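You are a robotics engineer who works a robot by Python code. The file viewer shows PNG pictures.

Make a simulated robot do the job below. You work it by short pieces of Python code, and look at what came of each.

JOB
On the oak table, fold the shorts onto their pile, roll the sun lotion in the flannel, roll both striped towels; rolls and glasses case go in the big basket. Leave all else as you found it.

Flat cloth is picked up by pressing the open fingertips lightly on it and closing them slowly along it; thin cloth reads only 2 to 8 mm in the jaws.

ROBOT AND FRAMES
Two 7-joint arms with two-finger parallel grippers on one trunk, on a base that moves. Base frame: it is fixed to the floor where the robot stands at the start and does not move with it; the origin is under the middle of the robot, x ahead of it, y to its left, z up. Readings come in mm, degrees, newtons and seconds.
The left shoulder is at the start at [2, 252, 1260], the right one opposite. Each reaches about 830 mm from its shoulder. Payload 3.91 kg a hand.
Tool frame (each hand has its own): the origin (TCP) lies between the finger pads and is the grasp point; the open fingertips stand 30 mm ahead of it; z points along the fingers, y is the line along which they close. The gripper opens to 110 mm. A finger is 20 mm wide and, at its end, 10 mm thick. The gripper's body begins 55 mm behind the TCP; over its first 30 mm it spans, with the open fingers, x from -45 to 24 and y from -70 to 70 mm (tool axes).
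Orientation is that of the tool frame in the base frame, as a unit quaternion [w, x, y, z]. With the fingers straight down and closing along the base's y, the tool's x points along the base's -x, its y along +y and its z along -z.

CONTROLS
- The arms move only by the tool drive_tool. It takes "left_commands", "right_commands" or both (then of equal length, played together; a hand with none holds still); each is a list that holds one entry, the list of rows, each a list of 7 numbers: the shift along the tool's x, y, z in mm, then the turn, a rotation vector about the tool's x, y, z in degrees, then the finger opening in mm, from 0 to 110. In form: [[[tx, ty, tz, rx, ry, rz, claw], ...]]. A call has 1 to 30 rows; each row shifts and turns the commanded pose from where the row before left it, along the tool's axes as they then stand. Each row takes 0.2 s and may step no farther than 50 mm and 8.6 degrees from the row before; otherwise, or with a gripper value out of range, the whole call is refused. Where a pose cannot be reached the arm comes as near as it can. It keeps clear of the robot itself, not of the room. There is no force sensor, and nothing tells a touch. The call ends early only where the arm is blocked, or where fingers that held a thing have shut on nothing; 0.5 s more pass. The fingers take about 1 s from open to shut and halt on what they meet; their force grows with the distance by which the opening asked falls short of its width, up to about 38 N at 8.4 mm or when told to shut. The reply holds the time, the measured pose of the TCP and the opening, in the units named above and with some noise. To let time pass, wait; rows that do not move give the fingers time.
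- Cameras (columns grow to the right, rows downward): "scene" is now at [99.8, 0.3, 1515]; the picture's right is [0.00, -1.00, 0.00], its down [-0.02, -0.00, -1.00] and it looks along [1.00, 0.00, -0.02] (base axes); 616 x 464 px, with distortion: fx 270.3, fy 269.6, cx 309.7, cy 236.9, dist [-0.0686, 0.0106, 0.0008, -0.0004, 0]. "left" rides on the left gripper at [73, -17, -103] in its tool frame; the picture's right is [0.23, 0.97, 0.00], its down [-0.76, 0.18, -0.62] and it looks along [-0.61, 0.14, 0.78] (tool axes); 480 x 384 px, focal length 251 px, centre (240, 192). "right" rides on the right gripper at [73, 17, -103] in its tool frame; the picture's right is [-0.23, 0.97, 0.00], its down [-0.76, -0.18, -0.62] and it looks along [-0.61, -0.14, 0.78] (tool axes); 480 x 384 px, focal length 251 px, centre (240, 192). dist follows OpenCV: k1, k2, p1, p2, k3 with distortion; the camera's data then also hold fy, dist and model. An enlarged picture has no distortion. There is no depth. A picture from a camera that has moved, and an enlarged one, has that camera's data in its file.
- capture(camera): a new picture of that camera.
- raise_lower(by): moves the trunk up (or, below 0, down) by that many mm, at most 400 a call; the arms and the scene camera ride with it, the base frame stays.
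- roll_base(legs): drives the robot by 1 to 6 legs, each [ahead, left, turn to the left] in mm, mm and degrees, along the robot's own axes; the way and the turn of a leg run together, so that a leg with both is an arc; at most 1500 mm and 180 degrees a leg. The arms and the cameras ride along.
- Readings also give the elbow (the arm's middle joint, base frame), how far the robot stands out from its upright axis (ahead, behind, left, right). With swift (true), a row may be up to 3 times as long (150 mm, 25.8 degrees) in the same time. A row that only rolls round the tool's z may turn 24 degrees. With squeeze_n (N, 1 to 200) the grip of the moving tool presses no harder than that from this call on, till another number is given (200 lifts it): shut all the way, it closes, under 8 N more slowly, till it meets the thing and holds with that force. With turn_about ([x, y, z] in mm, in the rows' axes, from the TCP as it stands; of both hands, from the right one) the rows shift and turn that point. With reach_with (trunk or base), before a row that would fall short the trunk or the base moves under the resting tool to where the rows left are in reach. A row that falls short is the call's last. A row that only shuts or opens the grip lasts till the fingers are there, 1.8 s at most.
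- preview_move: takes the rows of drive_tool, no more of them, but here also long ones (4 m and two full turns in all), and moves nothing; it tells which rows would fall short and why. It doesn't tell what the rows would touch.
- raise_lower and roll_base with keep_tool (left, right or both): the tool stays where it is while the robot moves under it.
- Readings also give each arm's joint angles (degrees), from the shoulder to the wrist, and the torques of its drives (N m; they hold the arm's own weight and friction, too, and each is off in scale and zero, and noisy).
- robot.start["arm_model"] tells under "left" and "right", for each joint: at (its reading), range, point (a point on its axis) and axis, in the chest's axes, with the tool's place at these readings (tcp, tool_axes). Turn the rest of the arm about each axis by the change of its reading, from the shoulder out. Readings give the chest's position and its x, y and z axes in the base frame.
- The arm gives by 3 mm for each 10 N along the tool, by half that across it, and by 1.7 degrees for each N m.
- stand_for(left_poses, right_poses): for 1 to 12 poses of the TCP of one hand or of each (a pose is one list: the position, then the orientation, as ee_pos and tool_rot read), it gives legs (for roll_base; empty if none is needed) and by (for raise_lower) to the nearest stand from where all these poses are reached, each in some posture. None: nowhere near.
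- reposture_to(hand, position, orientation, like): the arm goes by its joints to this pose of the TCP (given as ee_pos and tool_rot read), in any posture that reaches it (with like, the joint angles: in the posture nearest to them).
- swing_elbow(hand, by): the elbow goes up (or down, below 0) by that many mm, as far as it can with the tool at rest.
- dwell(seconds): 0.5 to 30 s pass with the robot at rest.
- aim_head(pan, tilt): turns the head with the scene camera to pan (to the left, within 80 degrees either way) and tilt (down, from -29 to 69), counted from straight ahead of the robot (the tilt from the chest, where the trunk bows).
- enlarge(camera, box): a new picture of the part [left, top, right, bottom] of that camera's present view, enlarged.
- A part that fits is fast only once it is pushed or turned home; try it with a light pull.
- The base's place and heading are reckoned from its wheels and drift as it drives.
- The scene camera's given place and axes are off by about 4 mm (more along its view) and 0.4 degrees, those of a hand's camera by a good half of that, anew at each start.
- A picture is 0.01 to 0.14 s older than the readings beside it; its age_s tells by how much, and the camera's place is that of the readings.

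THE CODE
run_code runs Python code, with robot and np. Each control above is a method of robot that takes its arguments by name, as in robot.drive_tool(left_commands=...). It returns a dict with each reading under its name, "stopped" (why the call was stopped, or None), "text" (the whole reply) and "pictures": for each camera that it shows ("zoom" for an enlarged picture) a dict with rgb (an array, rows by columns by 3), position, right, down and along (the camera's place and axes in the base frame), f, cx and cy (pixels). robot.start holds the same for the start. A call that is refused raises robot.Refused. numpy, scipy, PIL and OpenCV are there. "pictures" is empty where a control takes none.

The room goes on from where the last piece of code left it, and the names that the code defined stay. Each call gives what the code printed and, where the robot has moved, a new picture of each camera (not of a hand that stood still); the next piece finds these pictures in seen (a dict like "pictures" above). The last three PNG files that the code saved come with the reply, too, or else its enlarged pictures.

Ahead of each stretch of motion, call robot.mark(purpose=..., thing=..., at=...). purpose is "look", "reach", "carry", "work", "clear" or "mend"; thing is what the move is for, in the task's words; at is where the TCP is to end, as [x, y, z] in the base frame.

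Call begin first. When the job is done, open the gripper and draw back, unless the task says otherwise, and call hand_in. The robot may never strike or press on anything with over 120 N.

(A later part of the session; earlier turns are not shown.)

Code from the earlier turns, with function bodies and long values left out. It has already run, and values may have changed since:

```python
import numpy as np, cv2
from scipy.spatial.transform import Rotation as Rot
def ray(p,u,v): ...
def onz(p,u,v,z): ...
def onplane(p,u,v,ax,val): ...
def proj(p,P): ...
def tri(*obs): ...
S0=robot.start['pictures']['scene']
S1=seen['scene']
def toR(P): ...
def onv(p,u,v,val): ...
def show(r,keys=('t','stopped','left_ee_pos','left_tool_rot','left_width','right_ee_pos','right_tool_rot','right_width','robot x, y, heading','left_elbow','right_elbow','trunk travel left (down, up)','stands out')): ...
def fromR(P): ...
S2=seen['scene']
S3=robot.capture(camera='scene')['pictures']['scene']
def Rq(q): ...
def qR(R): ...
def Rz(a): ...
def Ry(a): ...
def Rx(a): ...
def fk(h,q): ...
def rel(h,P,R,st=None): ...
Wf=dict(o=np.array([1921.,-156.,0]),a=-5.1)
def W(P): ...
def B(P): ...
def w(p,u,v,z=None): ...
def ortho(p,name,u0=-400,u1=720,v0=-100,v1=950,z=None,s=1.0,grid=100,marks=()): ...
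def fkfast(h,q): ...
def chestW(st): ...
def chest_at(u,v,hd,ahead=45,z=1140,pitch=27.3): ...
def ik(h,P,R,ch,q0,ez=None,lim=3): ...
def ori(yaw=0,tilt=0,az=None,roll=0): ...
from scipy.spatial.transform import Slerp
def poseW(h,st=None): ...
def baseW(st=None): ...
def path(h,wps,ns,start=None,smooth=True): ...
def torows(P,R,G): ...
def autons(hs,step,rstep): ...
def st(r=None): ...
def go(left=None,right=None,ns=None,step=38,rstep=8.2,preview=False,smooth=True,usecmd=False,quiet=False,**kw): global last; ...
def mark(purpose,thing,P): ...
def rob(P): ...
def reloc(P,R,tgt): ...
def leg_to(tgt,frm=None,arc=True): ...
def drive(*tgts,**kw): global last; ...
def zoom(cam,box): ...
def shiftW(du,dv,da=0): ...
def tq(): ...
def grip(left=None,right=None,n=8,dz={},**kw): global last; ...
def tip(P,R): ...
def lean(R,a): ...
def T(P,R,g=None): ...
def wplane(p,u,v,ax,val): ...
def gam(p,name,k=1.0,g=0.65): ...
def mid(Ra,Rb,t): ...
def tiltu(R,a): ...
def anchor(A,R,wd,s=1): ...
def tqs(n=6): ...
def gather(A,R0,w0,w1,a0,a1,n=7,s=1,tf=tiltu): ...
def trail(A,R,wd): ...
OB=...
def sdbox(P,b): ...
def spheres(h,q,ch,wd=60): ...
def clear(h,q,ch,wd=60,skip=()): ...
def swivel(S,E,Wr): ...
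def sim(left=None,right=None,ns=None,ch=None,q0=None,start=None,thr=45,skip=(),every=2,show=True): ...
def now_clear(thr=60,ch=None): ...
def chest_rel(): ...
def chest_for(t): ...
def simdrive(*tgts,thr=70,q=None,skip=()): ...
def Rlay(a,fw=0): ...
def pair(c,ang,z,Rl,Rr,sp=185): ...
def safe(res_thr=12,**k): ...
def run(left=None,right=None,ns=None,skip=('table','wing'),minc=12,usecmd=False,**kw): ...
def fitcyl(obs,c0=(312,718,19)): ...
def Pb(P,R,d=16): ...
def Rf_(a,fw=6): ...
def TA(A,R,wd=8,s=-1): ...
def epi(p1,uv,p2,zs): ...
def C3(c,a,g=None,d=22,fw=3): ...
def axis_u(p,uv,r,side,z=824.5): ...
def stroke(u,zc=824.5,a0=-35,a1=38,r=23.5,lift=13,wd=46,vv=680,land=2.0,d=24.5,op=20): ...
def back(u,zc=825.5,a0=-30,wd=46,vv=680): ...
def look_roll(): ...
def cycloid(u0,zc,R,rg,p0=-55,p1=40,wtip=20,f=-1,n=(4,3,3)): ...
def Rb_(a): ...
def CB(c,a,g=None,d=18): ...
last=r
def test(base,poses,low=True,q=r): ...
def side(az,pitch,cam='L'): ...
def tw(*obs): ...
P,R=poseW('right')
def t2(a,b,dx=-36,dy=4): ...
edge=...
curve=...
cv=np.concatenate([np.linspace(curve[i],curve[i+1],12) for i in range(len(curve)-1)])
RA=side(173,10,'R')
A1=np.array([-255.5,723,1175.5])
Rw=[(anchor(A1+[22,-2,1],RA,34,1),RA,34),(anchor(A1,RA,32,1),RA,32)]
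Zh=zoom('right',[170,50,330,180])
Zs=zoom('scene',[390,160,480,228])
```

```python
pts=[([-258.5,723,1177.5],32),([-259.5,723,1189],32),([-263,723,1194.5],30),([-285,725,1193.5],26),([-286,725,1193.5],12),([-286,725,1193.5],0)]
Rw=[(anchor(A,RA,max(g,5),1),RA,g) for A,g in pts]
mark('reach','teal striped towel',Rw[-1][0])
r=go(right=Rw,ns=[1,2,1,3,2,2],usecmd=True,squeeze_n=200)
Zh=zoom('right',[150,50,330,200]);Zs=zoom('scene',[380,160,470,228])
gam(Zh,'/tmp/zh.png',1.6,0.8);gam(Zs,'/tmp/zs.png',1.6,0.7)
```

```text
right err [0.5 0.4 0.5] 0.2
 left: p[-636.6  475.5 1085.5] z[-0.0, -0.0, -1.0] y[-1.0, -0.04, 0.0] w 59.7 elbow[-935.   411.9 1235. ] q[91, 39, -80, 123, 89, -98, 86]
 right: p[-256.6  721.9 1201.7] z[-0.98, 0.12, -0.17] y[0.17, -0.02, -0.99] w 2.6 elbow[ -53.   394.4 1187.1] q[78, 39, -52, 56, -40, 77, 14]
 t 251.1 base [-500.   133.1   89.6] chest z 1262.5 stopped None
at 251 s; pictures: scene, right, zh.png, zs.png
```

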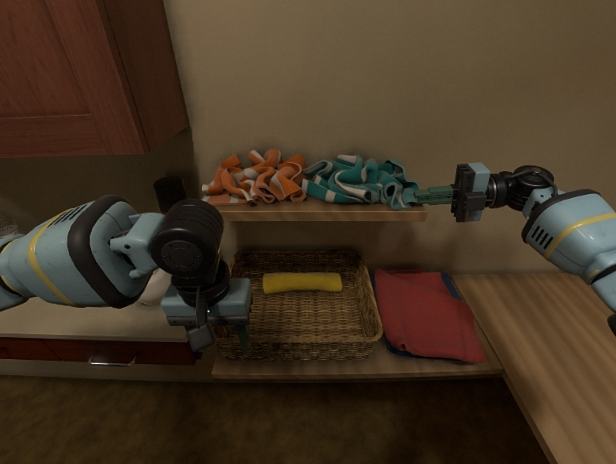

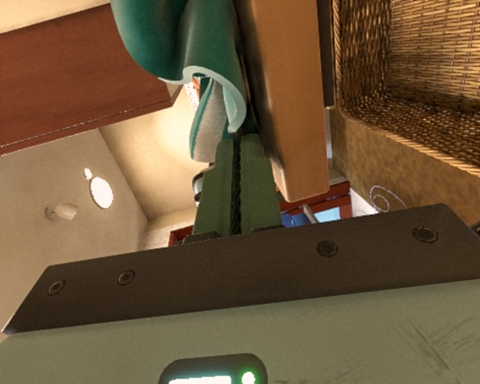

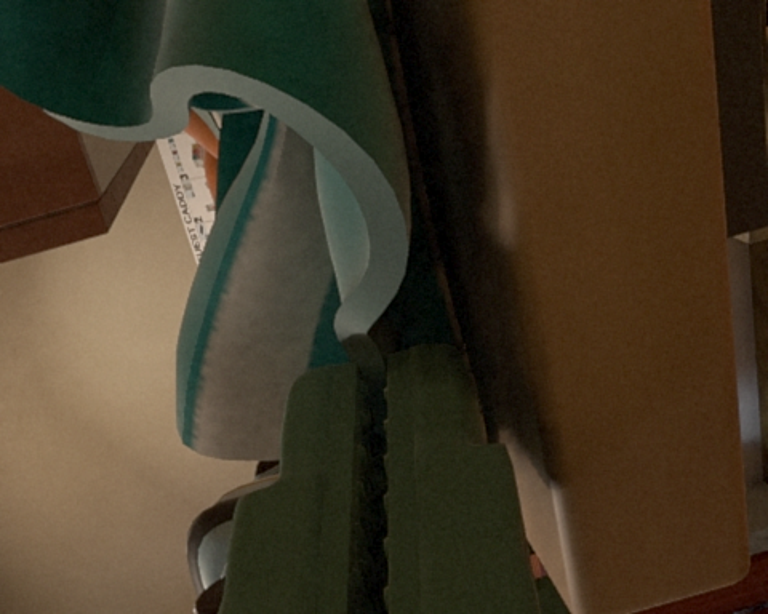

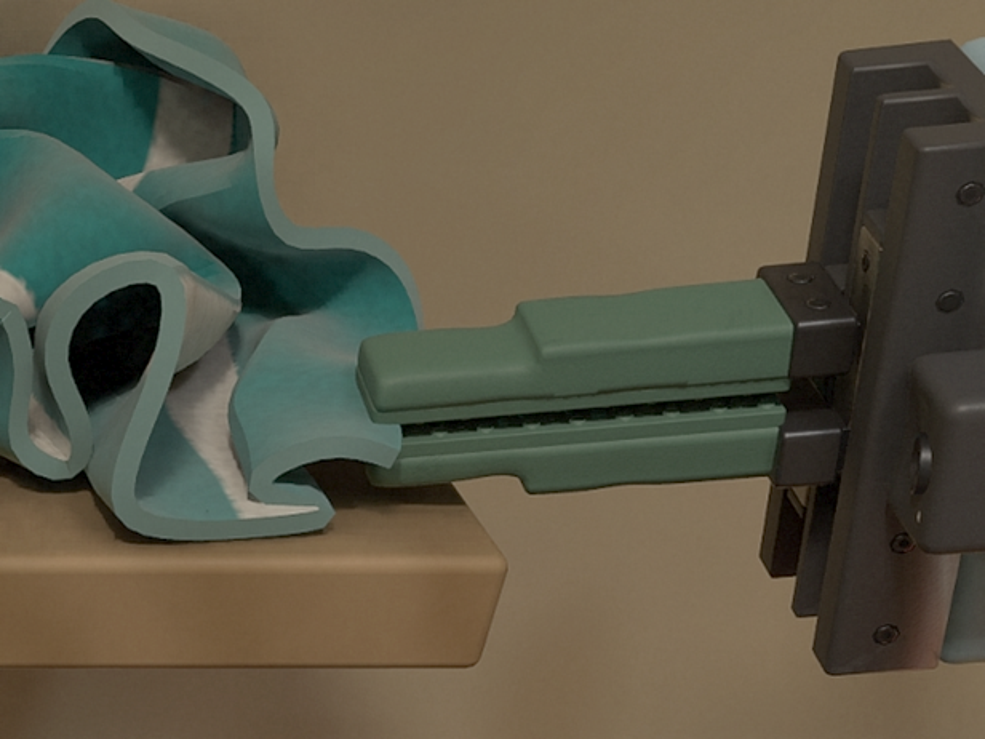

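```python
Rw=[T([-250,722,1199],RA,0),T([-208,715,1197],RA,0)]
mark('work','teal striped towel',Rw[-1][0])
r=go(right=Rw,ns=[2,3],usecmd=True)
Zh=zoom('right',[130,10,330,200]);Zs=zoom('scene',[370,140,490,230])
gam(Zh,'/tmp/zh.png',1.6,0.8);gam(Zs,'/tmp/zs.png',1.6,0.7)
```

```text
right err [ 0.3  0.1 -0.1] 0.2
 left: p[-637.   475.6 1085.4] z[-0.0, -0.0, -1.0] y[-1.0, -0.04, 0.0] w 59.7 elbow[-936.1  411.8 1235. ] q[91, 39, -80, 123, 89, -98, 86]
 right: p[-178.4  711.5 1202.1] z[-0.98, 0.12, -0.17] y[0.17, -0.02, -0.99] w 2.6 elbow[ -38.   385.5 1198.9] q[79, 43, -51, 46, -39, 88, 10]
 t 252.6 base [-500.   133.1   89.6] chest z 1262.5 stopped None
at 253 s; pictures: scene, right, zh.png, zs.png
```

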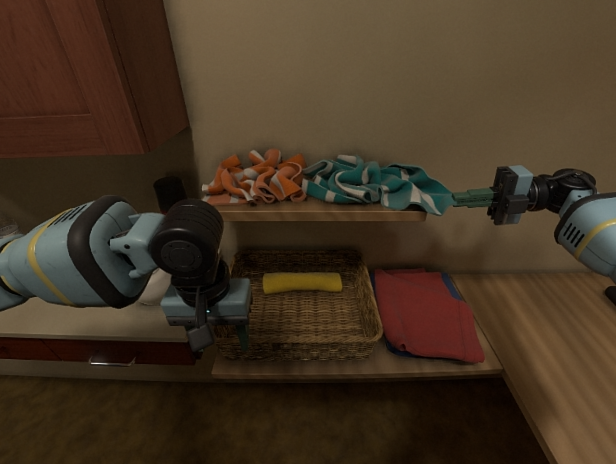

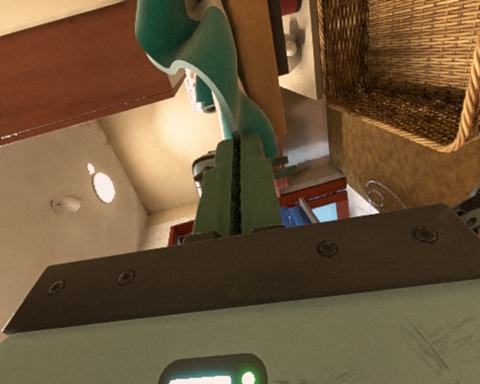

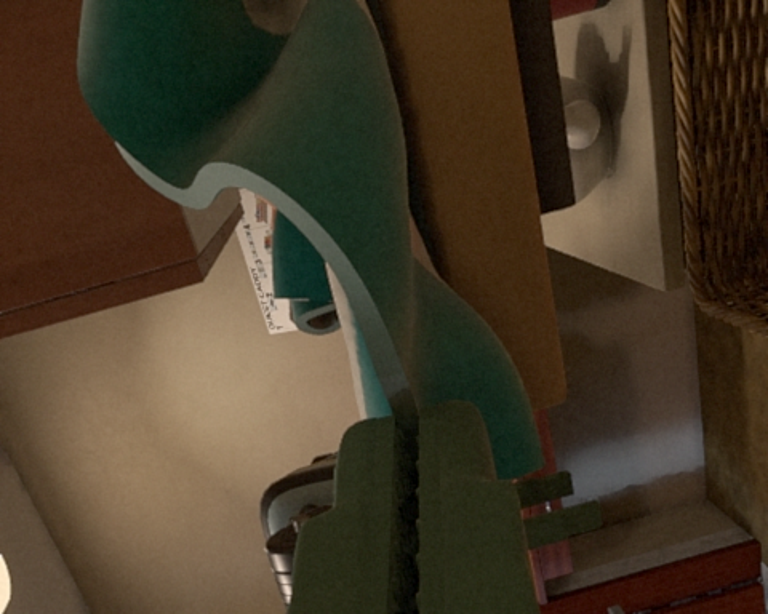

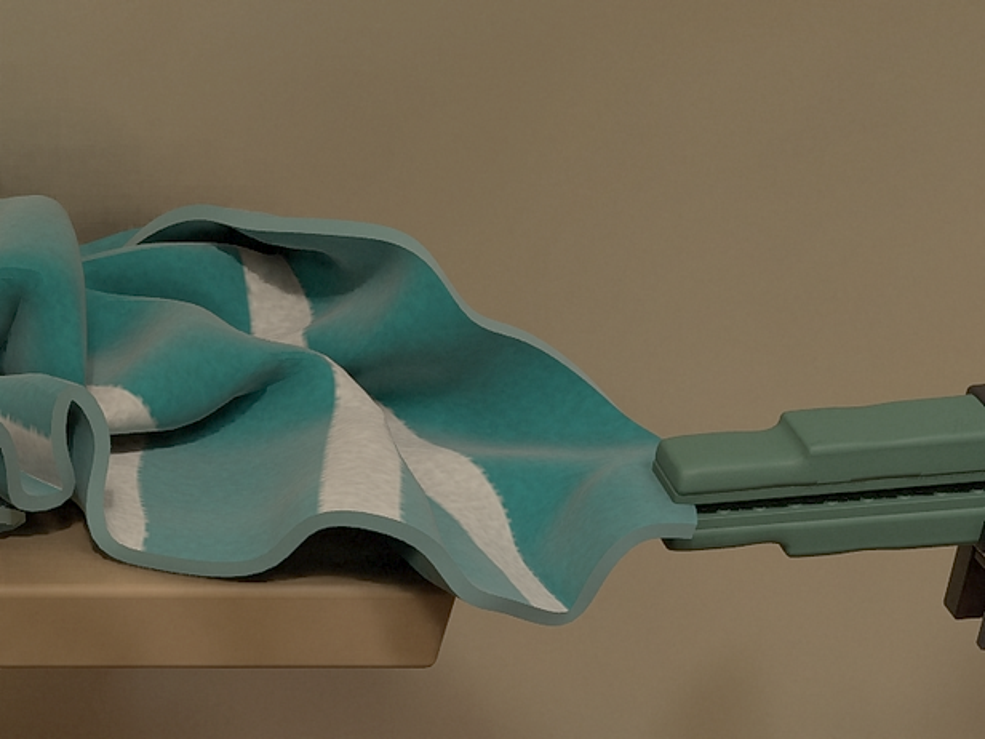

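```python
RH=ori(5,62,100)
R0=poseW('right')[1]
sl=Slerp([0,1],Rot.from_matrix([R0,RH]));print(np.degrees(Rot.from_matrix(R0.T@RH).magnitude()))
M=lambda t: sl(t).as_matrix()
Rw=[T([-215,680,1300],M(.3),0),T([-260,640,1420],M(.68),0),T([-320,630,1560],RH,0)]
for k in(1,2,3): sim(right=Rw[:k],ns=[6,7,6][:k],thr=60)
for t in(.3,.5,.68):print(M(t)[:,2])
o=go(right=Rw,ns=[6,7,6],preview=True,usecmd=True)
```

```text
153.67035530297989
 sim right ikerr 0.0 q [97, 47, -55, 63, -60, 92, -2] elbow [ -18.5  375.5 1278.4] {}
 sim right ikerr 0.0 q [117, 44, -59, 85, -85, 95, -17] elbow [ -31.9  366.6 1362.7] {}
 sim right ikerr 0.0 q [133, 34, -64, 86, -106, 92, -43] elbow [ -84.7  360.1 1443.1] {}
[-0.8  0.2 -0.6]
[-0.6  0.3 -0.7]
[-0.4  0.5 -0.8]
[6, 7, 6] every row is in reach
at 253 s; pictures: scene
```

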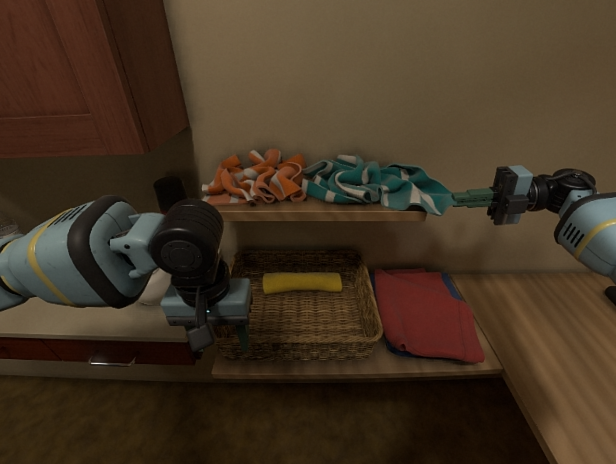

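```python
Rw=[T([-250,700,1300],M(.3),0),T([-305,680,1420],M(.68),0),T([-335,660,1560],RH,0)]
mark('carry','teal striped towel',Rw[-1][0])
r=run(right=Rw,ns=[6,7,6],usecmd=True)
```

```text
sim right {}
[6, 7, 6] every row is in reach
right err [1.6 0.2 0.4] 0.1
 left: p[-636.7  475.8 1085.1] z[-0.0, -0.0, -1.0] y[-1.0, -0.04, 0.0] w 59.7 elbow[-936.1  412.9 1235.3] q[91, 39, -80, 123, 89, -98, 86]
 right: p[-328.8  634.1 1574.5] z[-0.15, 0.87, -0.47] y[0.01, 0.47, 0.88] w 2.6 elbow[-101.6  364.7 1450.9] q[134, 30, -69, 80, -106, 88, -44]
 t 257.3 base [-500.   133.1   89.6] chest z 1262.1 stopped None
at 257 s; pictures: scene, right
```

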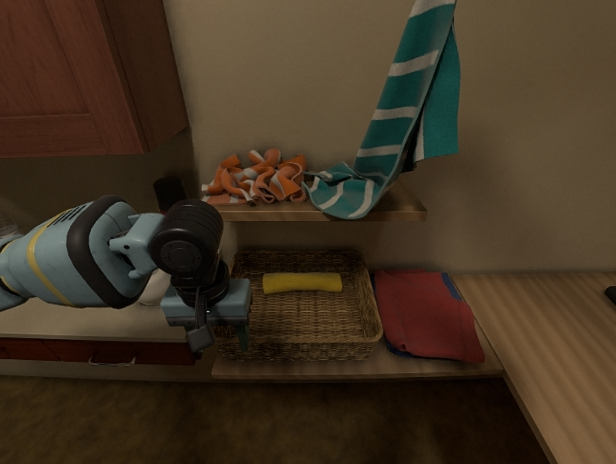

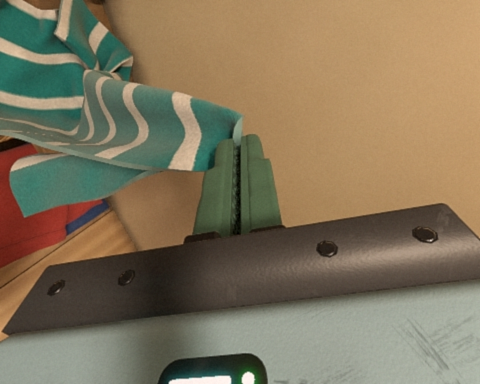

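```python
H=seen['right'];S33=seen['scene']
Zs=zoom('scene',[270,0,500,230]);Zh=zoom('right',[0,0,290,232])
gam(Zs,'/tmp/zs.png',1.8,0.7);gam(Zh,'/tmp/zh.png',2.0,0.9)
print(tw((S33,457,153),(H,25,217)))
print(tw((S33,424,158),(H,9,175)))
```

```text
(array([-293.2,  595.7, 1337.5]), [2.7, 2.7])
(array([-332.4,  608.9, 1325. ]), [2.2, 2.2])
at 259 s; pictures: zs.png, zh.png
```

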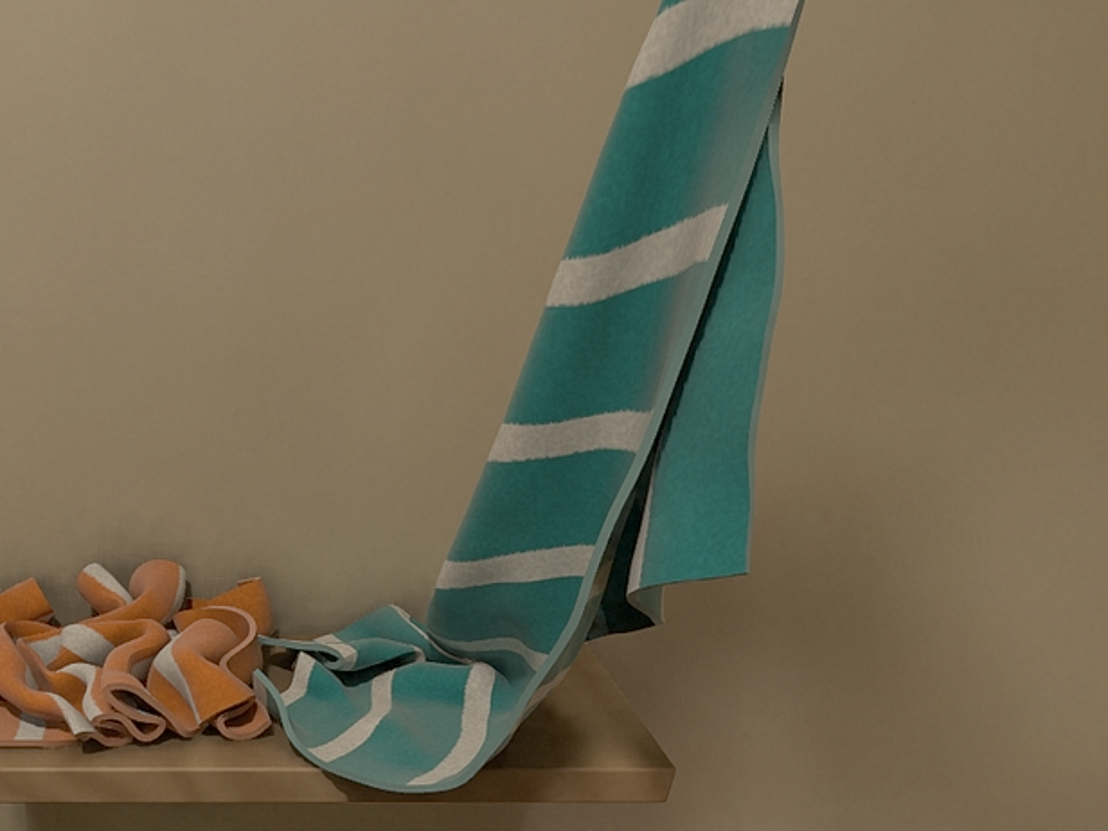

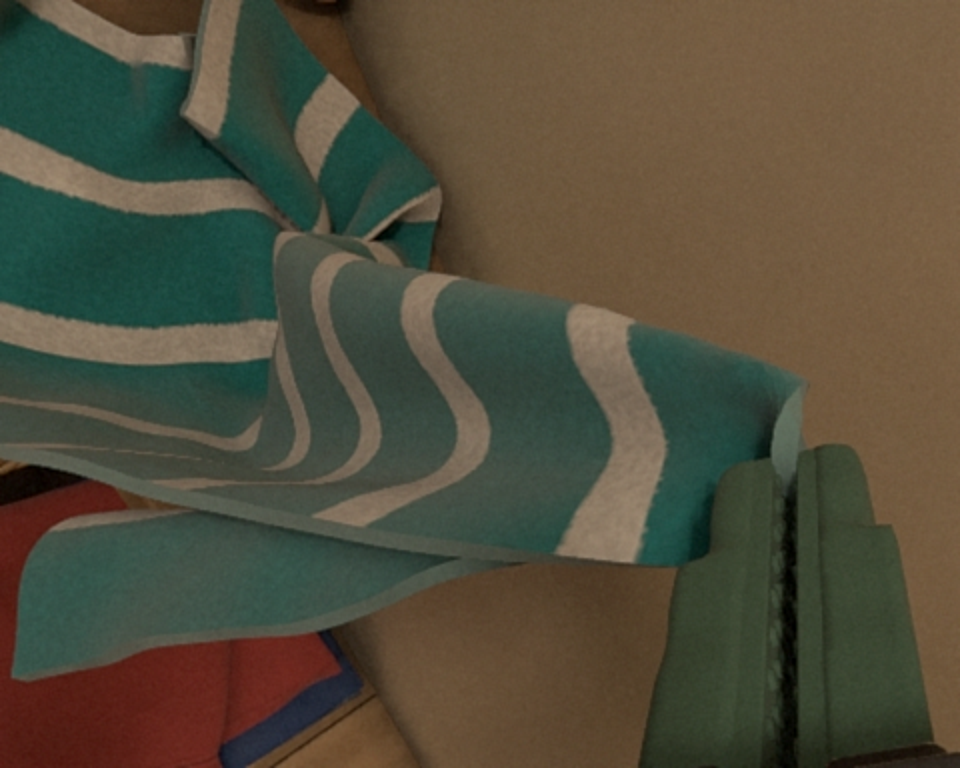

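```python
OB['towels']=[-745,-500,705,915,1180,1255]
for tg in[[(-470,130,0)],[(-450,170,0)],[(-490,90,55),(-450,180,0)]]:
    print(tg);simdrive(*tg,thr=90)
print(now_clear())
```

```text
[(-470, 130, 0)]
{('left', 'shelf'): (-8, 'elbow', [-480.0, 137.0, 32.0]), ('left', 'towels'): (-23, 'elbow', [-482.0, 137.0, 38.0]), ('left', 'cab'): (-2, 'elbow', [-492.0, 137.0, 64.0])}
[(-450, 170, 0)]
{('left', 'shelf'): (-20, 'elbow', [-474.0, 167.0, 32.0]), ('left', 'towels'): (-50, 'elbow', [-479.0, 165.0, 38.0]), ('left', 'cab'): (-5, 'elbow', [-493.0, 151.0, 64.0]), ('left', 'bracket'): (68, 'elbow', [-465.0, 170.0, 19.0]), ('left', 'bracket2'): (83, 'elbow', [-486.0, 159.0, 51.0])}
[(-490, 90, 55), (-450, 180, 0)]
{('left', 'shelf'): (-10, 'elbow', [-478.0, 146.0, 24.0]), ('left', 'towels'): (-16, 'elbow', [-484.0, 133.0, 31.0]), ('left', 'cab'): (10, 'elbow', [-490.0, 96.0, 60.0]), ('left', 'bracket'): (77, 'elbow', [-470.0, 159.0, 16.0])}
left {}
right {}
None
at 259 s; pictures: none, as the robot has not moved
```

```python
print(W([0,0,0]),Wf)
for tg in[[(-500,30,62),(-450,60,0)],[(-490,20,60),(-440,70,0)],[(-470,10,50),(-420,110,0)]]:
    print(tg);simdrive(*tg,thr=90)
ims=[S0,S1,S2,S3]
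for s in ims: print(W(s['position']),Rz(Wf['a']).T@np.array(s['along']))
im=np.vstack([np.hstack([ims[0]['rgb'],ims[1]['rgb']]),np.hstack([ims[2]['rgb'],ims[3]['rgb']])])
gam({'rgb':im},'/tmp/a.png',1,0.7)
```

```text
[-1915.3   -11.9     0. ] {'o': array([1908.7, -158.4,    0. ]), 'a': -5.1}
[(-500, 30, 62), (-450, 60, 0)]
{('left', 'shelf'): (61, 'elbow', [-479.0, 52.0, 31.0]), ('left', 'towels'): (63, 'elbow', [-483.0, 50.0, 35.0]), ('left', 'cab'): (49, 'elbow', [-498.0, 34.0, 58.0])}
[(-490, 20, 60), (-440, 70, 0)]
{('left', 'shelf'): (61, 'elbow', [-468.0, 55.0, 26.0]), ('left', 'towels'): (64, 'elbow', [-475.0, 48.0, 34.0]), ('left', 'cab'): (58, 'elbow', [-488.0, 25.0, 56.0])}
[(-470, 10, 50), (-420, 110, 0)]
{('left', 'shelf'): (50, 'elbow', [-452.0, 73.0, 21.0]), ('left', 'towels'): (66, 'elbow', [-463.0, 50.0, 32.0]), ('left', 'cab'): (50, 'elbow', [-470.0, 47.0, 61.0])}
[-1815.9    -2.7  1515. ] [ 1.   0.1 -0. ]
[-1816.1    -2.9  1468.1] [ 0.9  0.1 -0.5]
[-724.8   69.4 1468.3] [ 0.9  0.  -0.5]
[-767.4  144.5 1461.9] [ 0.4  0.7 -0.6]
at 259 s; pictures: a.png
```

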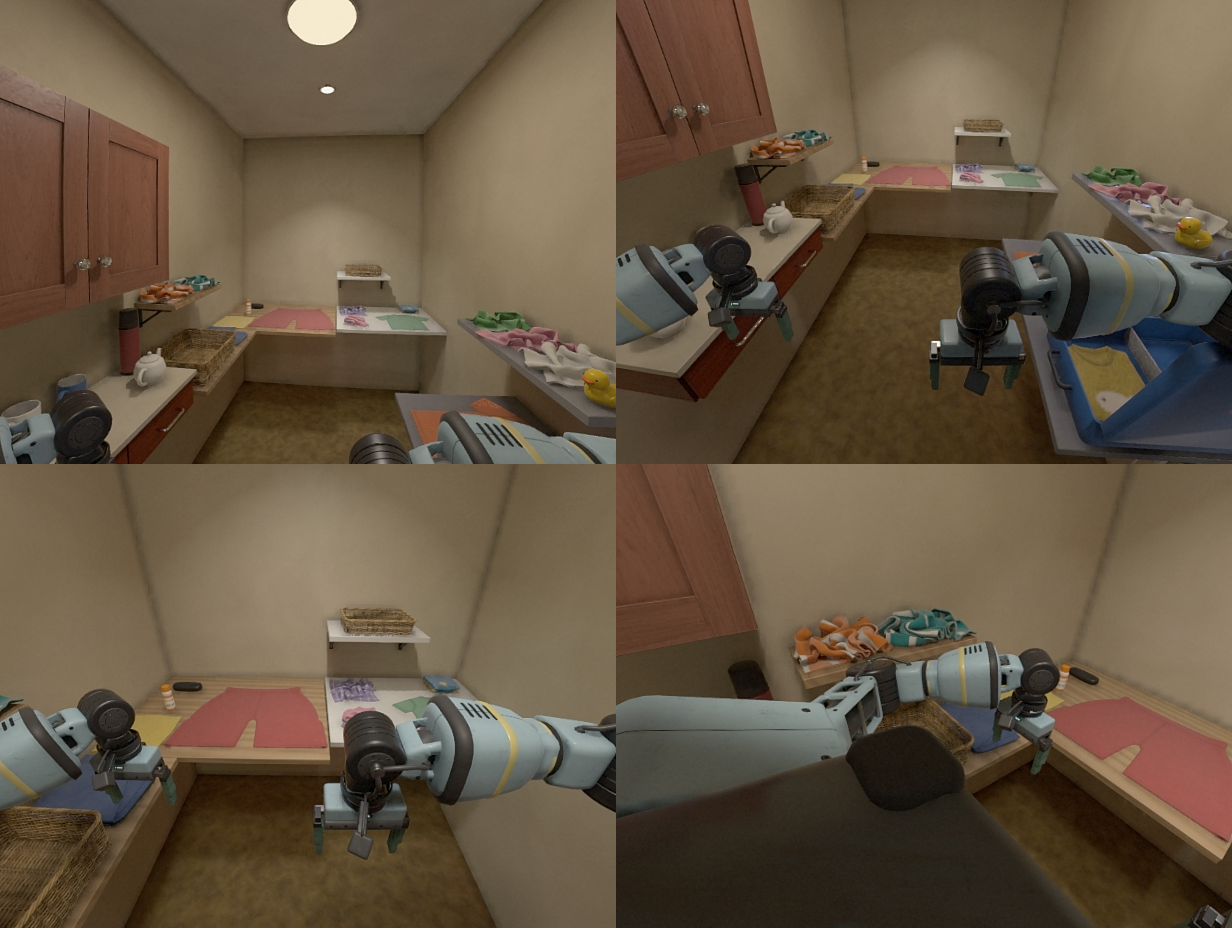

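```python
for z in(700,800,900): print(z,w(S1,388,240,z),w(S0,396,394,z),w(S1,440,455,z))
for z in(1100,1200): print(z,w(S1,457,176,z),w(S0,458,320,z))
print(w(S2,458,280,0),w(S2,500,460,0))
```

```text
700 [-483.6 -323.5  700. ] [-488.5 -312.3  700. ] [-1517.3  -293.6   700. ]
800 [-657.1 -281.8  800. ] [-651.3 -274.3  800. ] [-1556.2  -255.7   800. ]
900 [-830.5 -240.1  900. ] [-814.2 -236.3  900. ] [-1595.1  -217.9   900. ]
1100 [-547.2 -580.  1100. ] [-539.6 -578.5 1100. ]
1200 [-891.9 -423.2 1200. ] [-847.2 -439.7 1200. ]
[ 1095.1 -1196.3     0. ] [-225.4 -802.7    0. ]
at 259 s; pictures: none, as the robot has not moved
```

```python
RH2=ori(10,65,105)
Rw=[T([-350,630,1615],RH2,0),T([-400,560,1600],RH2,0)]
mark('carry','teal striped towel',Rw[-1][0])
r=run(right=Rw,ns=[4,5],usecmd=True)
```

```text
sim right {}
[4, 5] every row is in reach
right err [1.  0.1 1.2] 0.2
 left: p[-637.1  475.4 1085.4] z[-0.0, -0.0, -1.0] y[-1.0, -0.04, 0.0] w 59.7 elbow[-936.1  412.9 1235.3] q[91, 39, -80, 123, 89, -98, 86]
 right: p[-391.9  533.8 1613.9] z[-0.23, 0.88, -0.42] y[-0.02, 0.43, 0.9] w 2.6 elbow[-120.7  342.9 1486. ] q[142, 27, -65, 88, -101, 94, -36]
 t 261.5 base [-500.   133.    89.6] chest z 1262.1 stopped None
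at 261 s; pictures: scene, right
```

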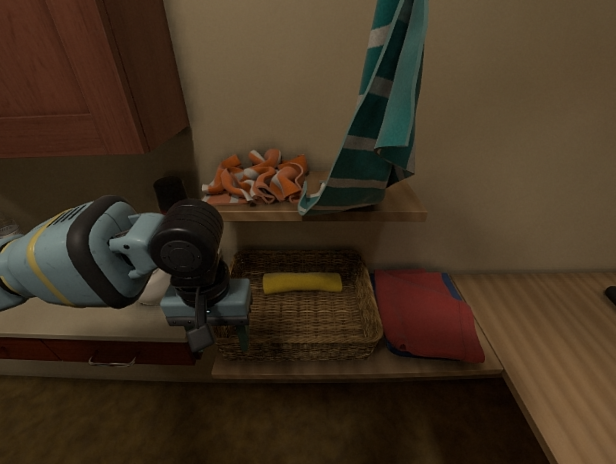

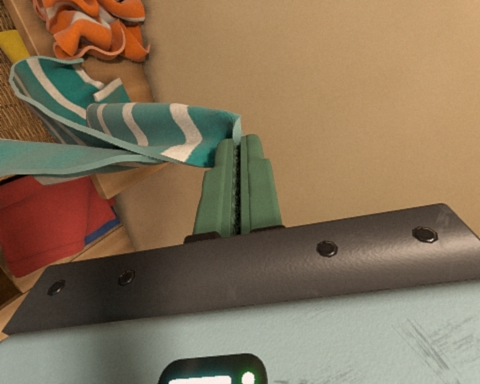

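```python
H=seen['right'];S34=seen['scene']
Zs=zoom('scene',[280,0,480,225]);Zh=zoom('right',[0,30,260,230])
gam(Zs,'/tmp/zs.png',2.0,0.6);gam(Zh,'/tmp/zh.png',2.0,0.9)
```

```text
at 264 s; pictures: zs.png, zh.png
```

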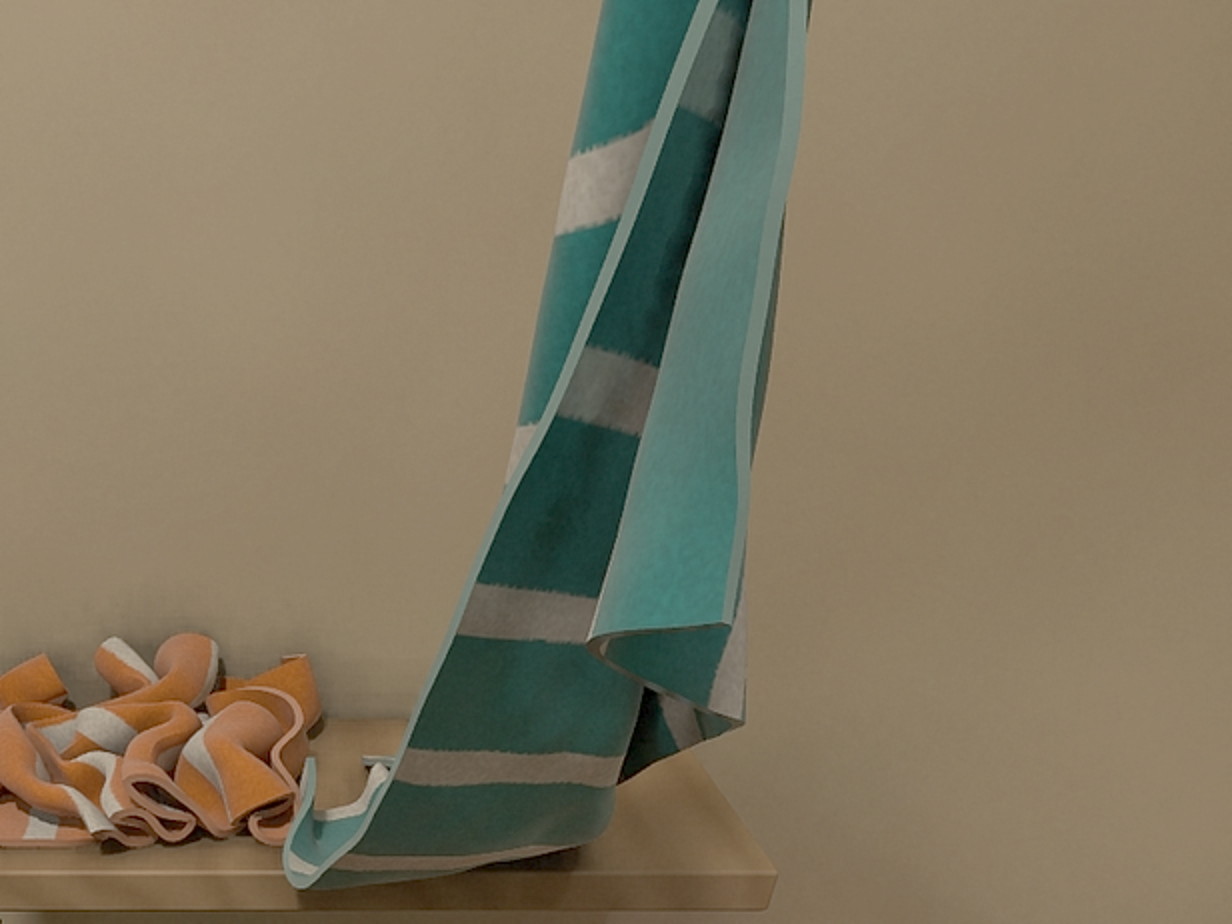

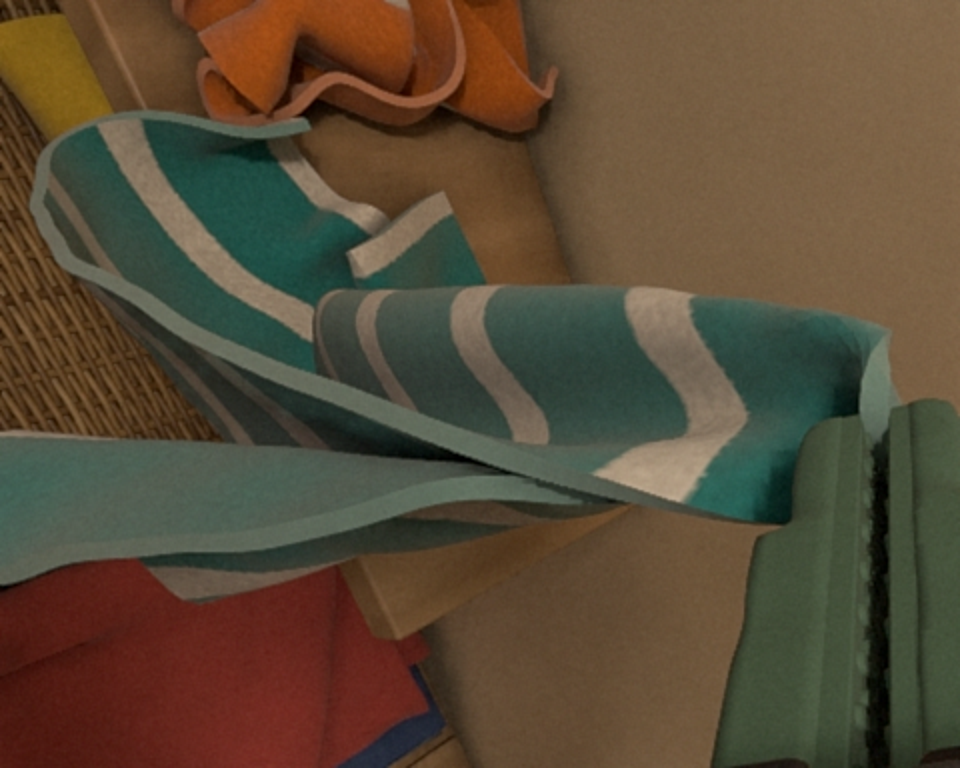

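```python
RH3=ori(20,30,110)
Rw=[T([-395,510,1590],ori(15,55,108),0),T([-400,495,1510],RH3,0)]
mark('carry','teal striped towel',Rw[-1][0])
r=run(right=Rw,ns=[4,5],usecmd=True)
```

```text
sim right {}
[4, 5] every row is in reach
right err [0.3 1.5 0.4] 0.2
 left: p[-637.   476.1 1084.9] z[-0.0, -0.0, -1.0] y[-1.0, -0.04, 0.0] w 59.7 elbow[-936.1  411.8 1234.9] q[91, 39, -80, 123, 89, -98, 86]
 right: p[-394.6  482.5 1536.4] z[-0.17, 0.47, -0.87] y[-0.3, 0.81, 0.5] w 2.3 elbow[-132.2  327.1 1506.1] q[147, 25, -76, 81, -67, 107, -43]
 t 266.1 base [-500.   133.1   89.6] chest z 1262.3 stopped None
at 266 s; pictures: scene, right
```

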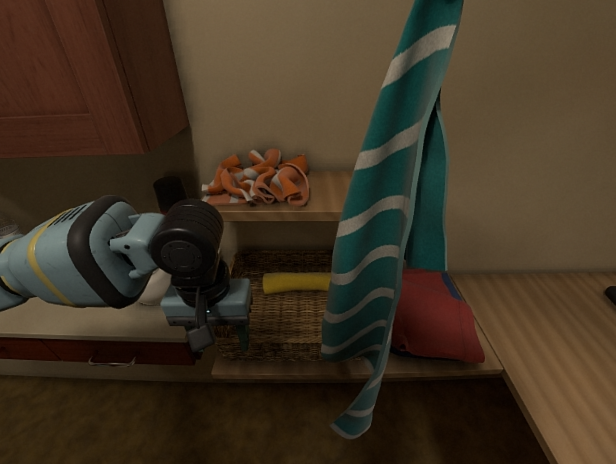

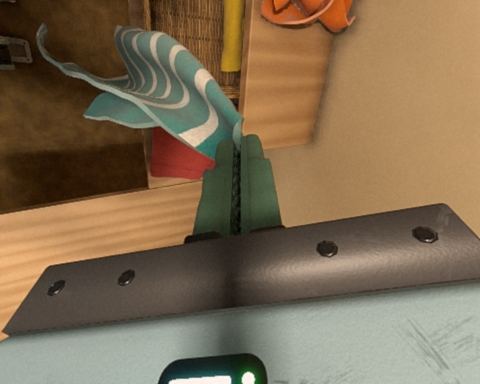

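```python
S35=robot.capture(camera='scene')['pictures']['scene'];H=robot.capture(camera='right')['pictures']['right']
Zs=zoom('scene',[200,0,600,460]);Zh=zoom('right',[0,0,290,232])
gam(Zs,'/tmp/zs.png',2.0,0.6);gam(Zh,'/tmp/zh.png',2.0,0.9)
```

```text
at 269 s; pictures: zs.png, zh.png
```

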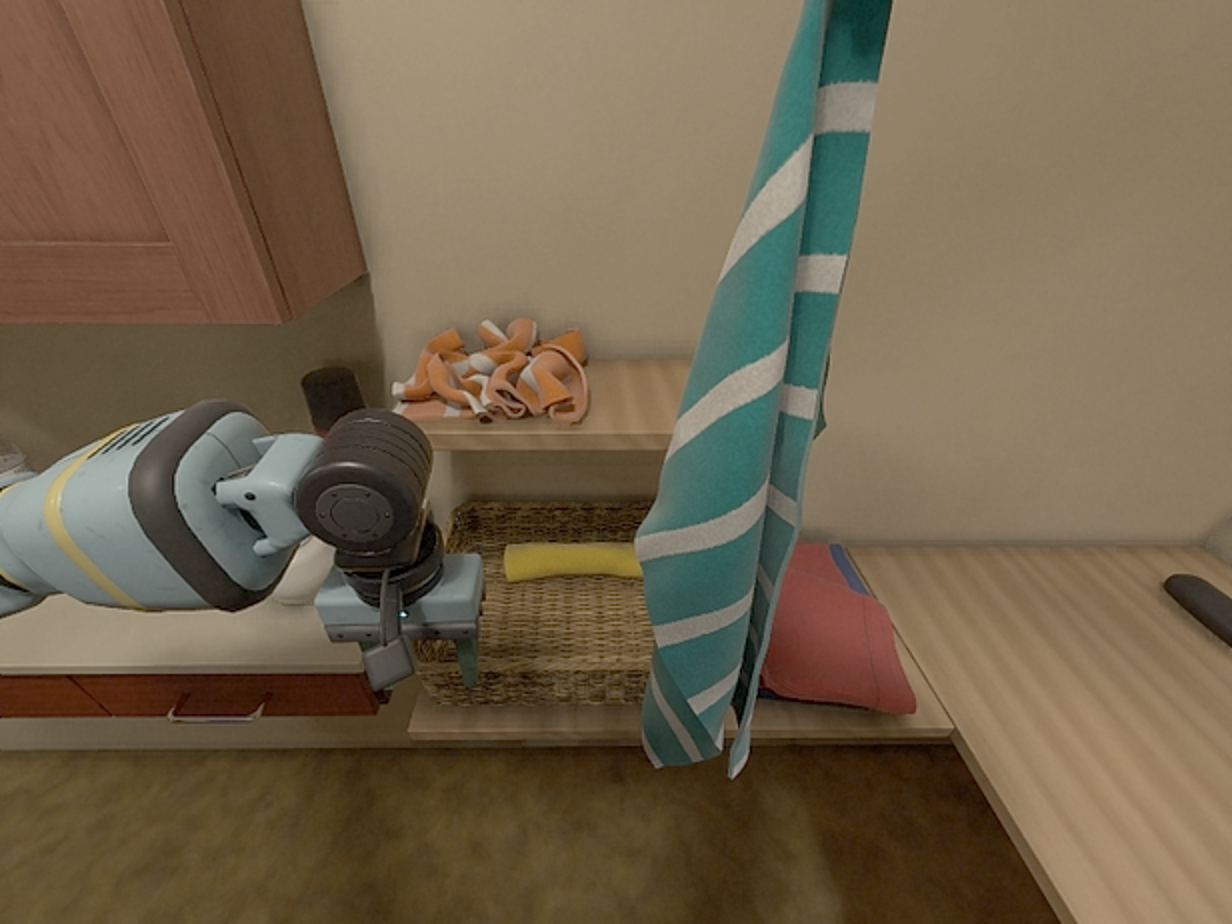

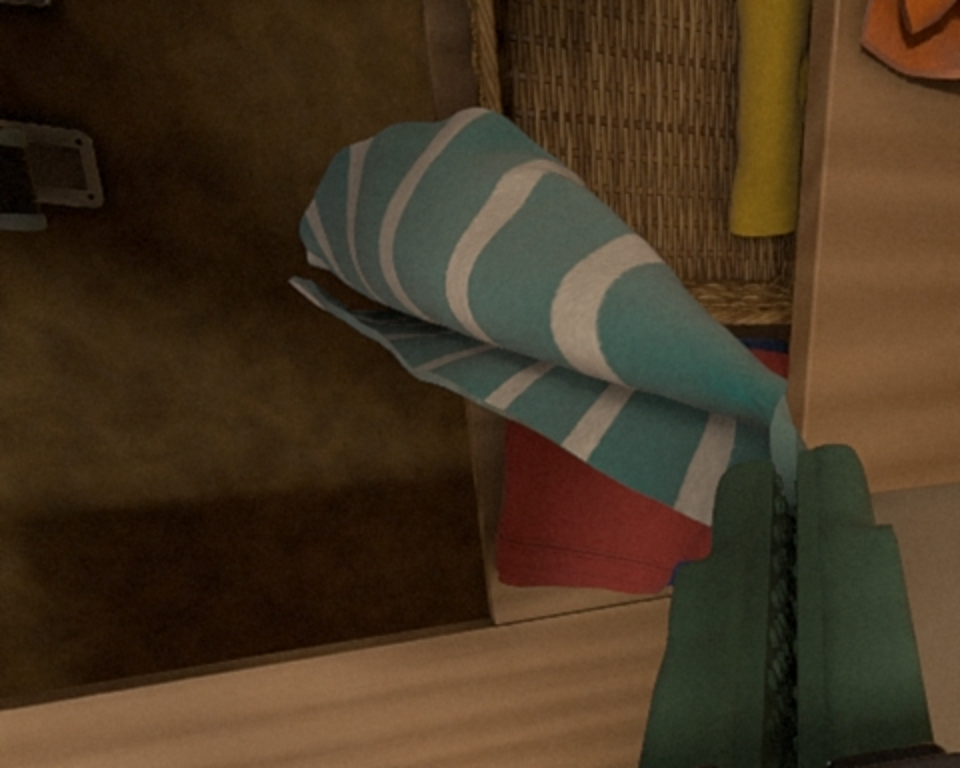

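```python
RH4=RH3@Rz(-110)
print(RH4[:,0])
def hz(az,pitch=0,roll=0): return ori(az+180,90-pitch,az,roll)   # fingers towards az, camera up
print(hz(0)[:,0],hz(0)[:,2])
RLB=hz(-15,20)
Lw=[T([-640,500,1150],Slerp([0,1],Rot.from_matrix([poseW('left')[1],RLB]))(0.5).as_matrix(),60),T([-570,545,1255],RLB,60)]
Rw=[T([-390,495,1510],RH3@Rz(-55),0),T([-370,495,1510],RH4,0)]
sim(left=Lw,right=Rw,ns=[10,10],thr=90)
o=go(left=Lw,right=Rw,ns=[10,10],preview=True,usecmd=True)
```

```text
[ 0.6 -0.6 -0.5]
[ 0. -0.  1.] [ 1.  0. -0.]
 sim left ikerr 0.0 q [86, 45, -62, 97, 141, -68, 123] elbow [-968.3  387.1 1224.5] {'towels': (75, 'wrist', 20), 'cab': (-58, 'wrist', 18)}
 sim right ikerr 0.0 q [140, 27, -65, 83, -73, 114, -152] elbow [-119.3  348.2 1481.6] {}
[11, 10] every row is in reach
at 272 s; pictures: scene
```

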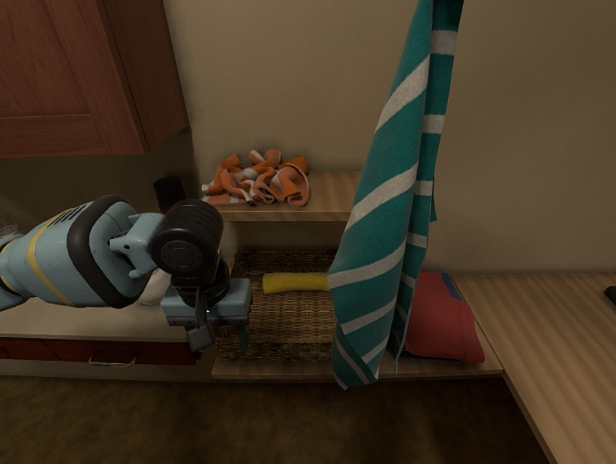

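```python
print([ (k,v) for k,v in last.items() if k not in('pictures','text') and 'joint' not in k and 'torq' not in k][:30])
OB['grey']=[-1900,-560,-900,-265,600,830]
for tg in[[(-450,65,55),(-370,120,12),(-350,300,0)],[(-455,70,58),(-365,110,20),(-345,300,0)]]:
    print(tg);simdrive(*tg,thr=90)
```

```text
[('stopped', None), ('t', 266.1), ('left_ee_pos', [1316.6, 372.4, 1084.9]), ('left_tool_rot', [-0.001, -0.691, 0.723, 0.0]), ('left_width', 59.7), ('left_elbow', [1013.0, 335.0, 1234.9]), ('right_ee_pos', [1558.6, 357.2, 1536.4]), ('right_tool_rot', [-0.033, -0.126, 0.958, 0.255]), ('right_width', 2.3), ('right_elbow', [1806.1, 179.1, 1506.1]), ('trunk travel left (down, up)', [-513.0, 1.0]), ('robot x, y, heading', [1422.5, 18.6, 84.5]), ('stands out', [390.0, 280.0, 510.0, 440.0]), ('chest position', [1421.7, 0.1, 1262.3]), ('chest axes', [[0.0929, 0.9881, -0.1225], [-0.9956, 0.0936, -0.0001], [0.0114, 0.1219, 0.9925]]), ('head pan, tilt', [0.0, 35.9])]
[(-450, 65, 55), (-370, 120, 12), (-350, 300, 0)]
{('left', 'shelf'): (14, 'elbow', [-403.0, 107.0, 27.0]), ('left', 'towels'): (24, 'elbow', [-426.0, 91.0, 40.0]), ('left', 'cab'): (28, 'elbow', [-460.0, 87.0, 65.0]), ('body', 'wing'): (62, [-350.0, 300.0, 0.0])}
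[(-455, 70, 58), (-365, 110, 20), (-345, 300, 0)]
{('left', 'shelf'): (8, 'elbow', [-366.0, 151.0, 16.0]), ('left', 'towels'): (21, 'elbow', [-413.0, 98.0, 39.0]), ('left', 'cab'): (29, 'elbow', [-462.0, 85.0, 65.0]), ('left', 'bracket'): (80, 'elbow', [-366.0, 179.0, 13.0]), ('body', 'wing'): (62, [-345.0, 300.0, 0.0])}
at 272 s; pictures: none, as the robot has not moved
```

```python
tg=[(-395,30,56),(-335,95,8),(-390,300,0)]
simdrive(*tg,thr=90)
```

```text
{('left', 'shelf'): (15, 'upper', [-390.0, 300.0, 0.0]), ('left', 'towels'): (68, 'elbow', [-384.0, 53.0, 42.0]), ('left', 'cab'): (53, 'elbow', [-425.0, 74.0, 68.0]), ('left', 'bracket'): (87, 'upper', [-390.0, 300.0, 0.0]), ('body', 'wing'): (62, [-390.0, 300.0, 0.0])}
at 272 s; pictures: none, as the robot has not moved
```

```python
tg=[(-395,30,56),(-340,95,8),(-375,265,0)]
simdrive(*tg,thr=70)
Pn,Rn=poseW('right')
M_=Rz(0-baseW()[2]);Pend=np.array([-375,265,0])+M_@(Pn-[baseW()[0],baseW()[1],0]);print(Pend)
mark('carry','teal striped towel',Pend)
r=drive(*tg)
```

```text
{('left', 'shelf'): (41, 'elbow', [-366.0, 77.0, 25.0]), ('left', 'towels'): (68, 'elbow', [-385.0, 53.0, 42.0]), ('left', 'cab'): (53, 'elbow', [-425.0, 74.0, 68.0])}
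[ -24.9  162.  1536.4]
legs [[-68.4, -132.7, -33.6], [83.5, 26.8, -48.0], [-23.1, 172.2, -8.0]] took 12.6
 left: p[ -42.4  415.7 1085.3] z[-0.0, 0.0, -1.0] y[-0.09, 1.0, 0.0] w 59.7 elbow[-120.3  710.4 1235. ] q[91, 39, -80, 123, 89, -98, 86]
 right: p[ -24.   173.4 1536.8] z[0.46, 0.19, -0.87] y[0.8, 0.34, 0.5] w 2.3 elbow[-165.9  -96.8 1506.2] q[147, 25, -76, 81, -67, 107, -43]
 t 278.7 base [-380.2  262.2    2.5] chest z 1262.3 stopped None
at 279 s; pictures: scene, right, left
```

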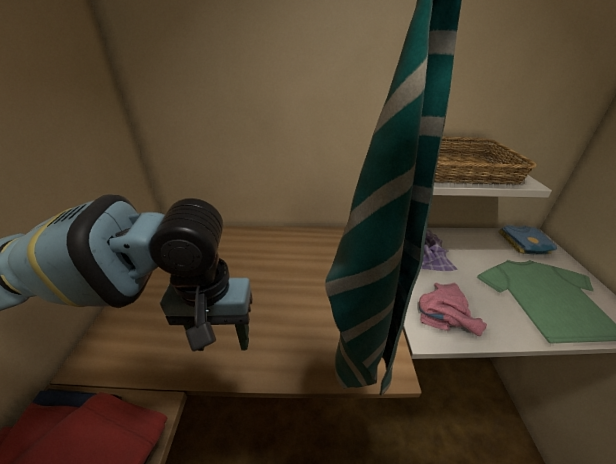

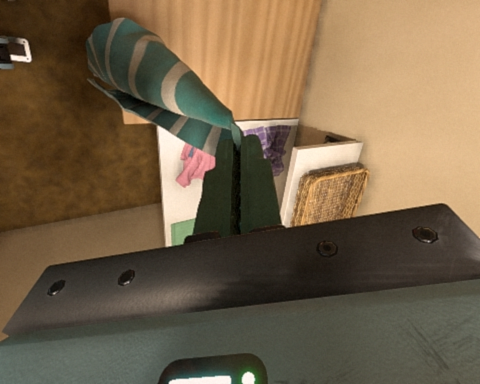

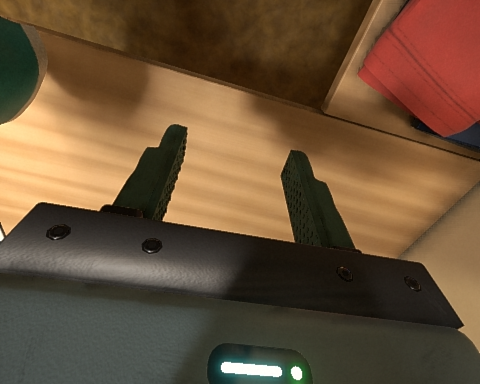

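```python
S36=seen['scene']
Z1=zoom('scene',[380,350,460,410]);Z2=zoom('scene',[146,360,226,420])
gam(Z1,'/tmp/z1.png',1,0.6);gam(Z2,'/tmp/z2.png',1,0.6)
ortho(S36,'/tmp/o.png',-200,720,-100,950,s=1.0)
```

```text
at 282 s; pictures: z1.png, z2.png, o.png
```

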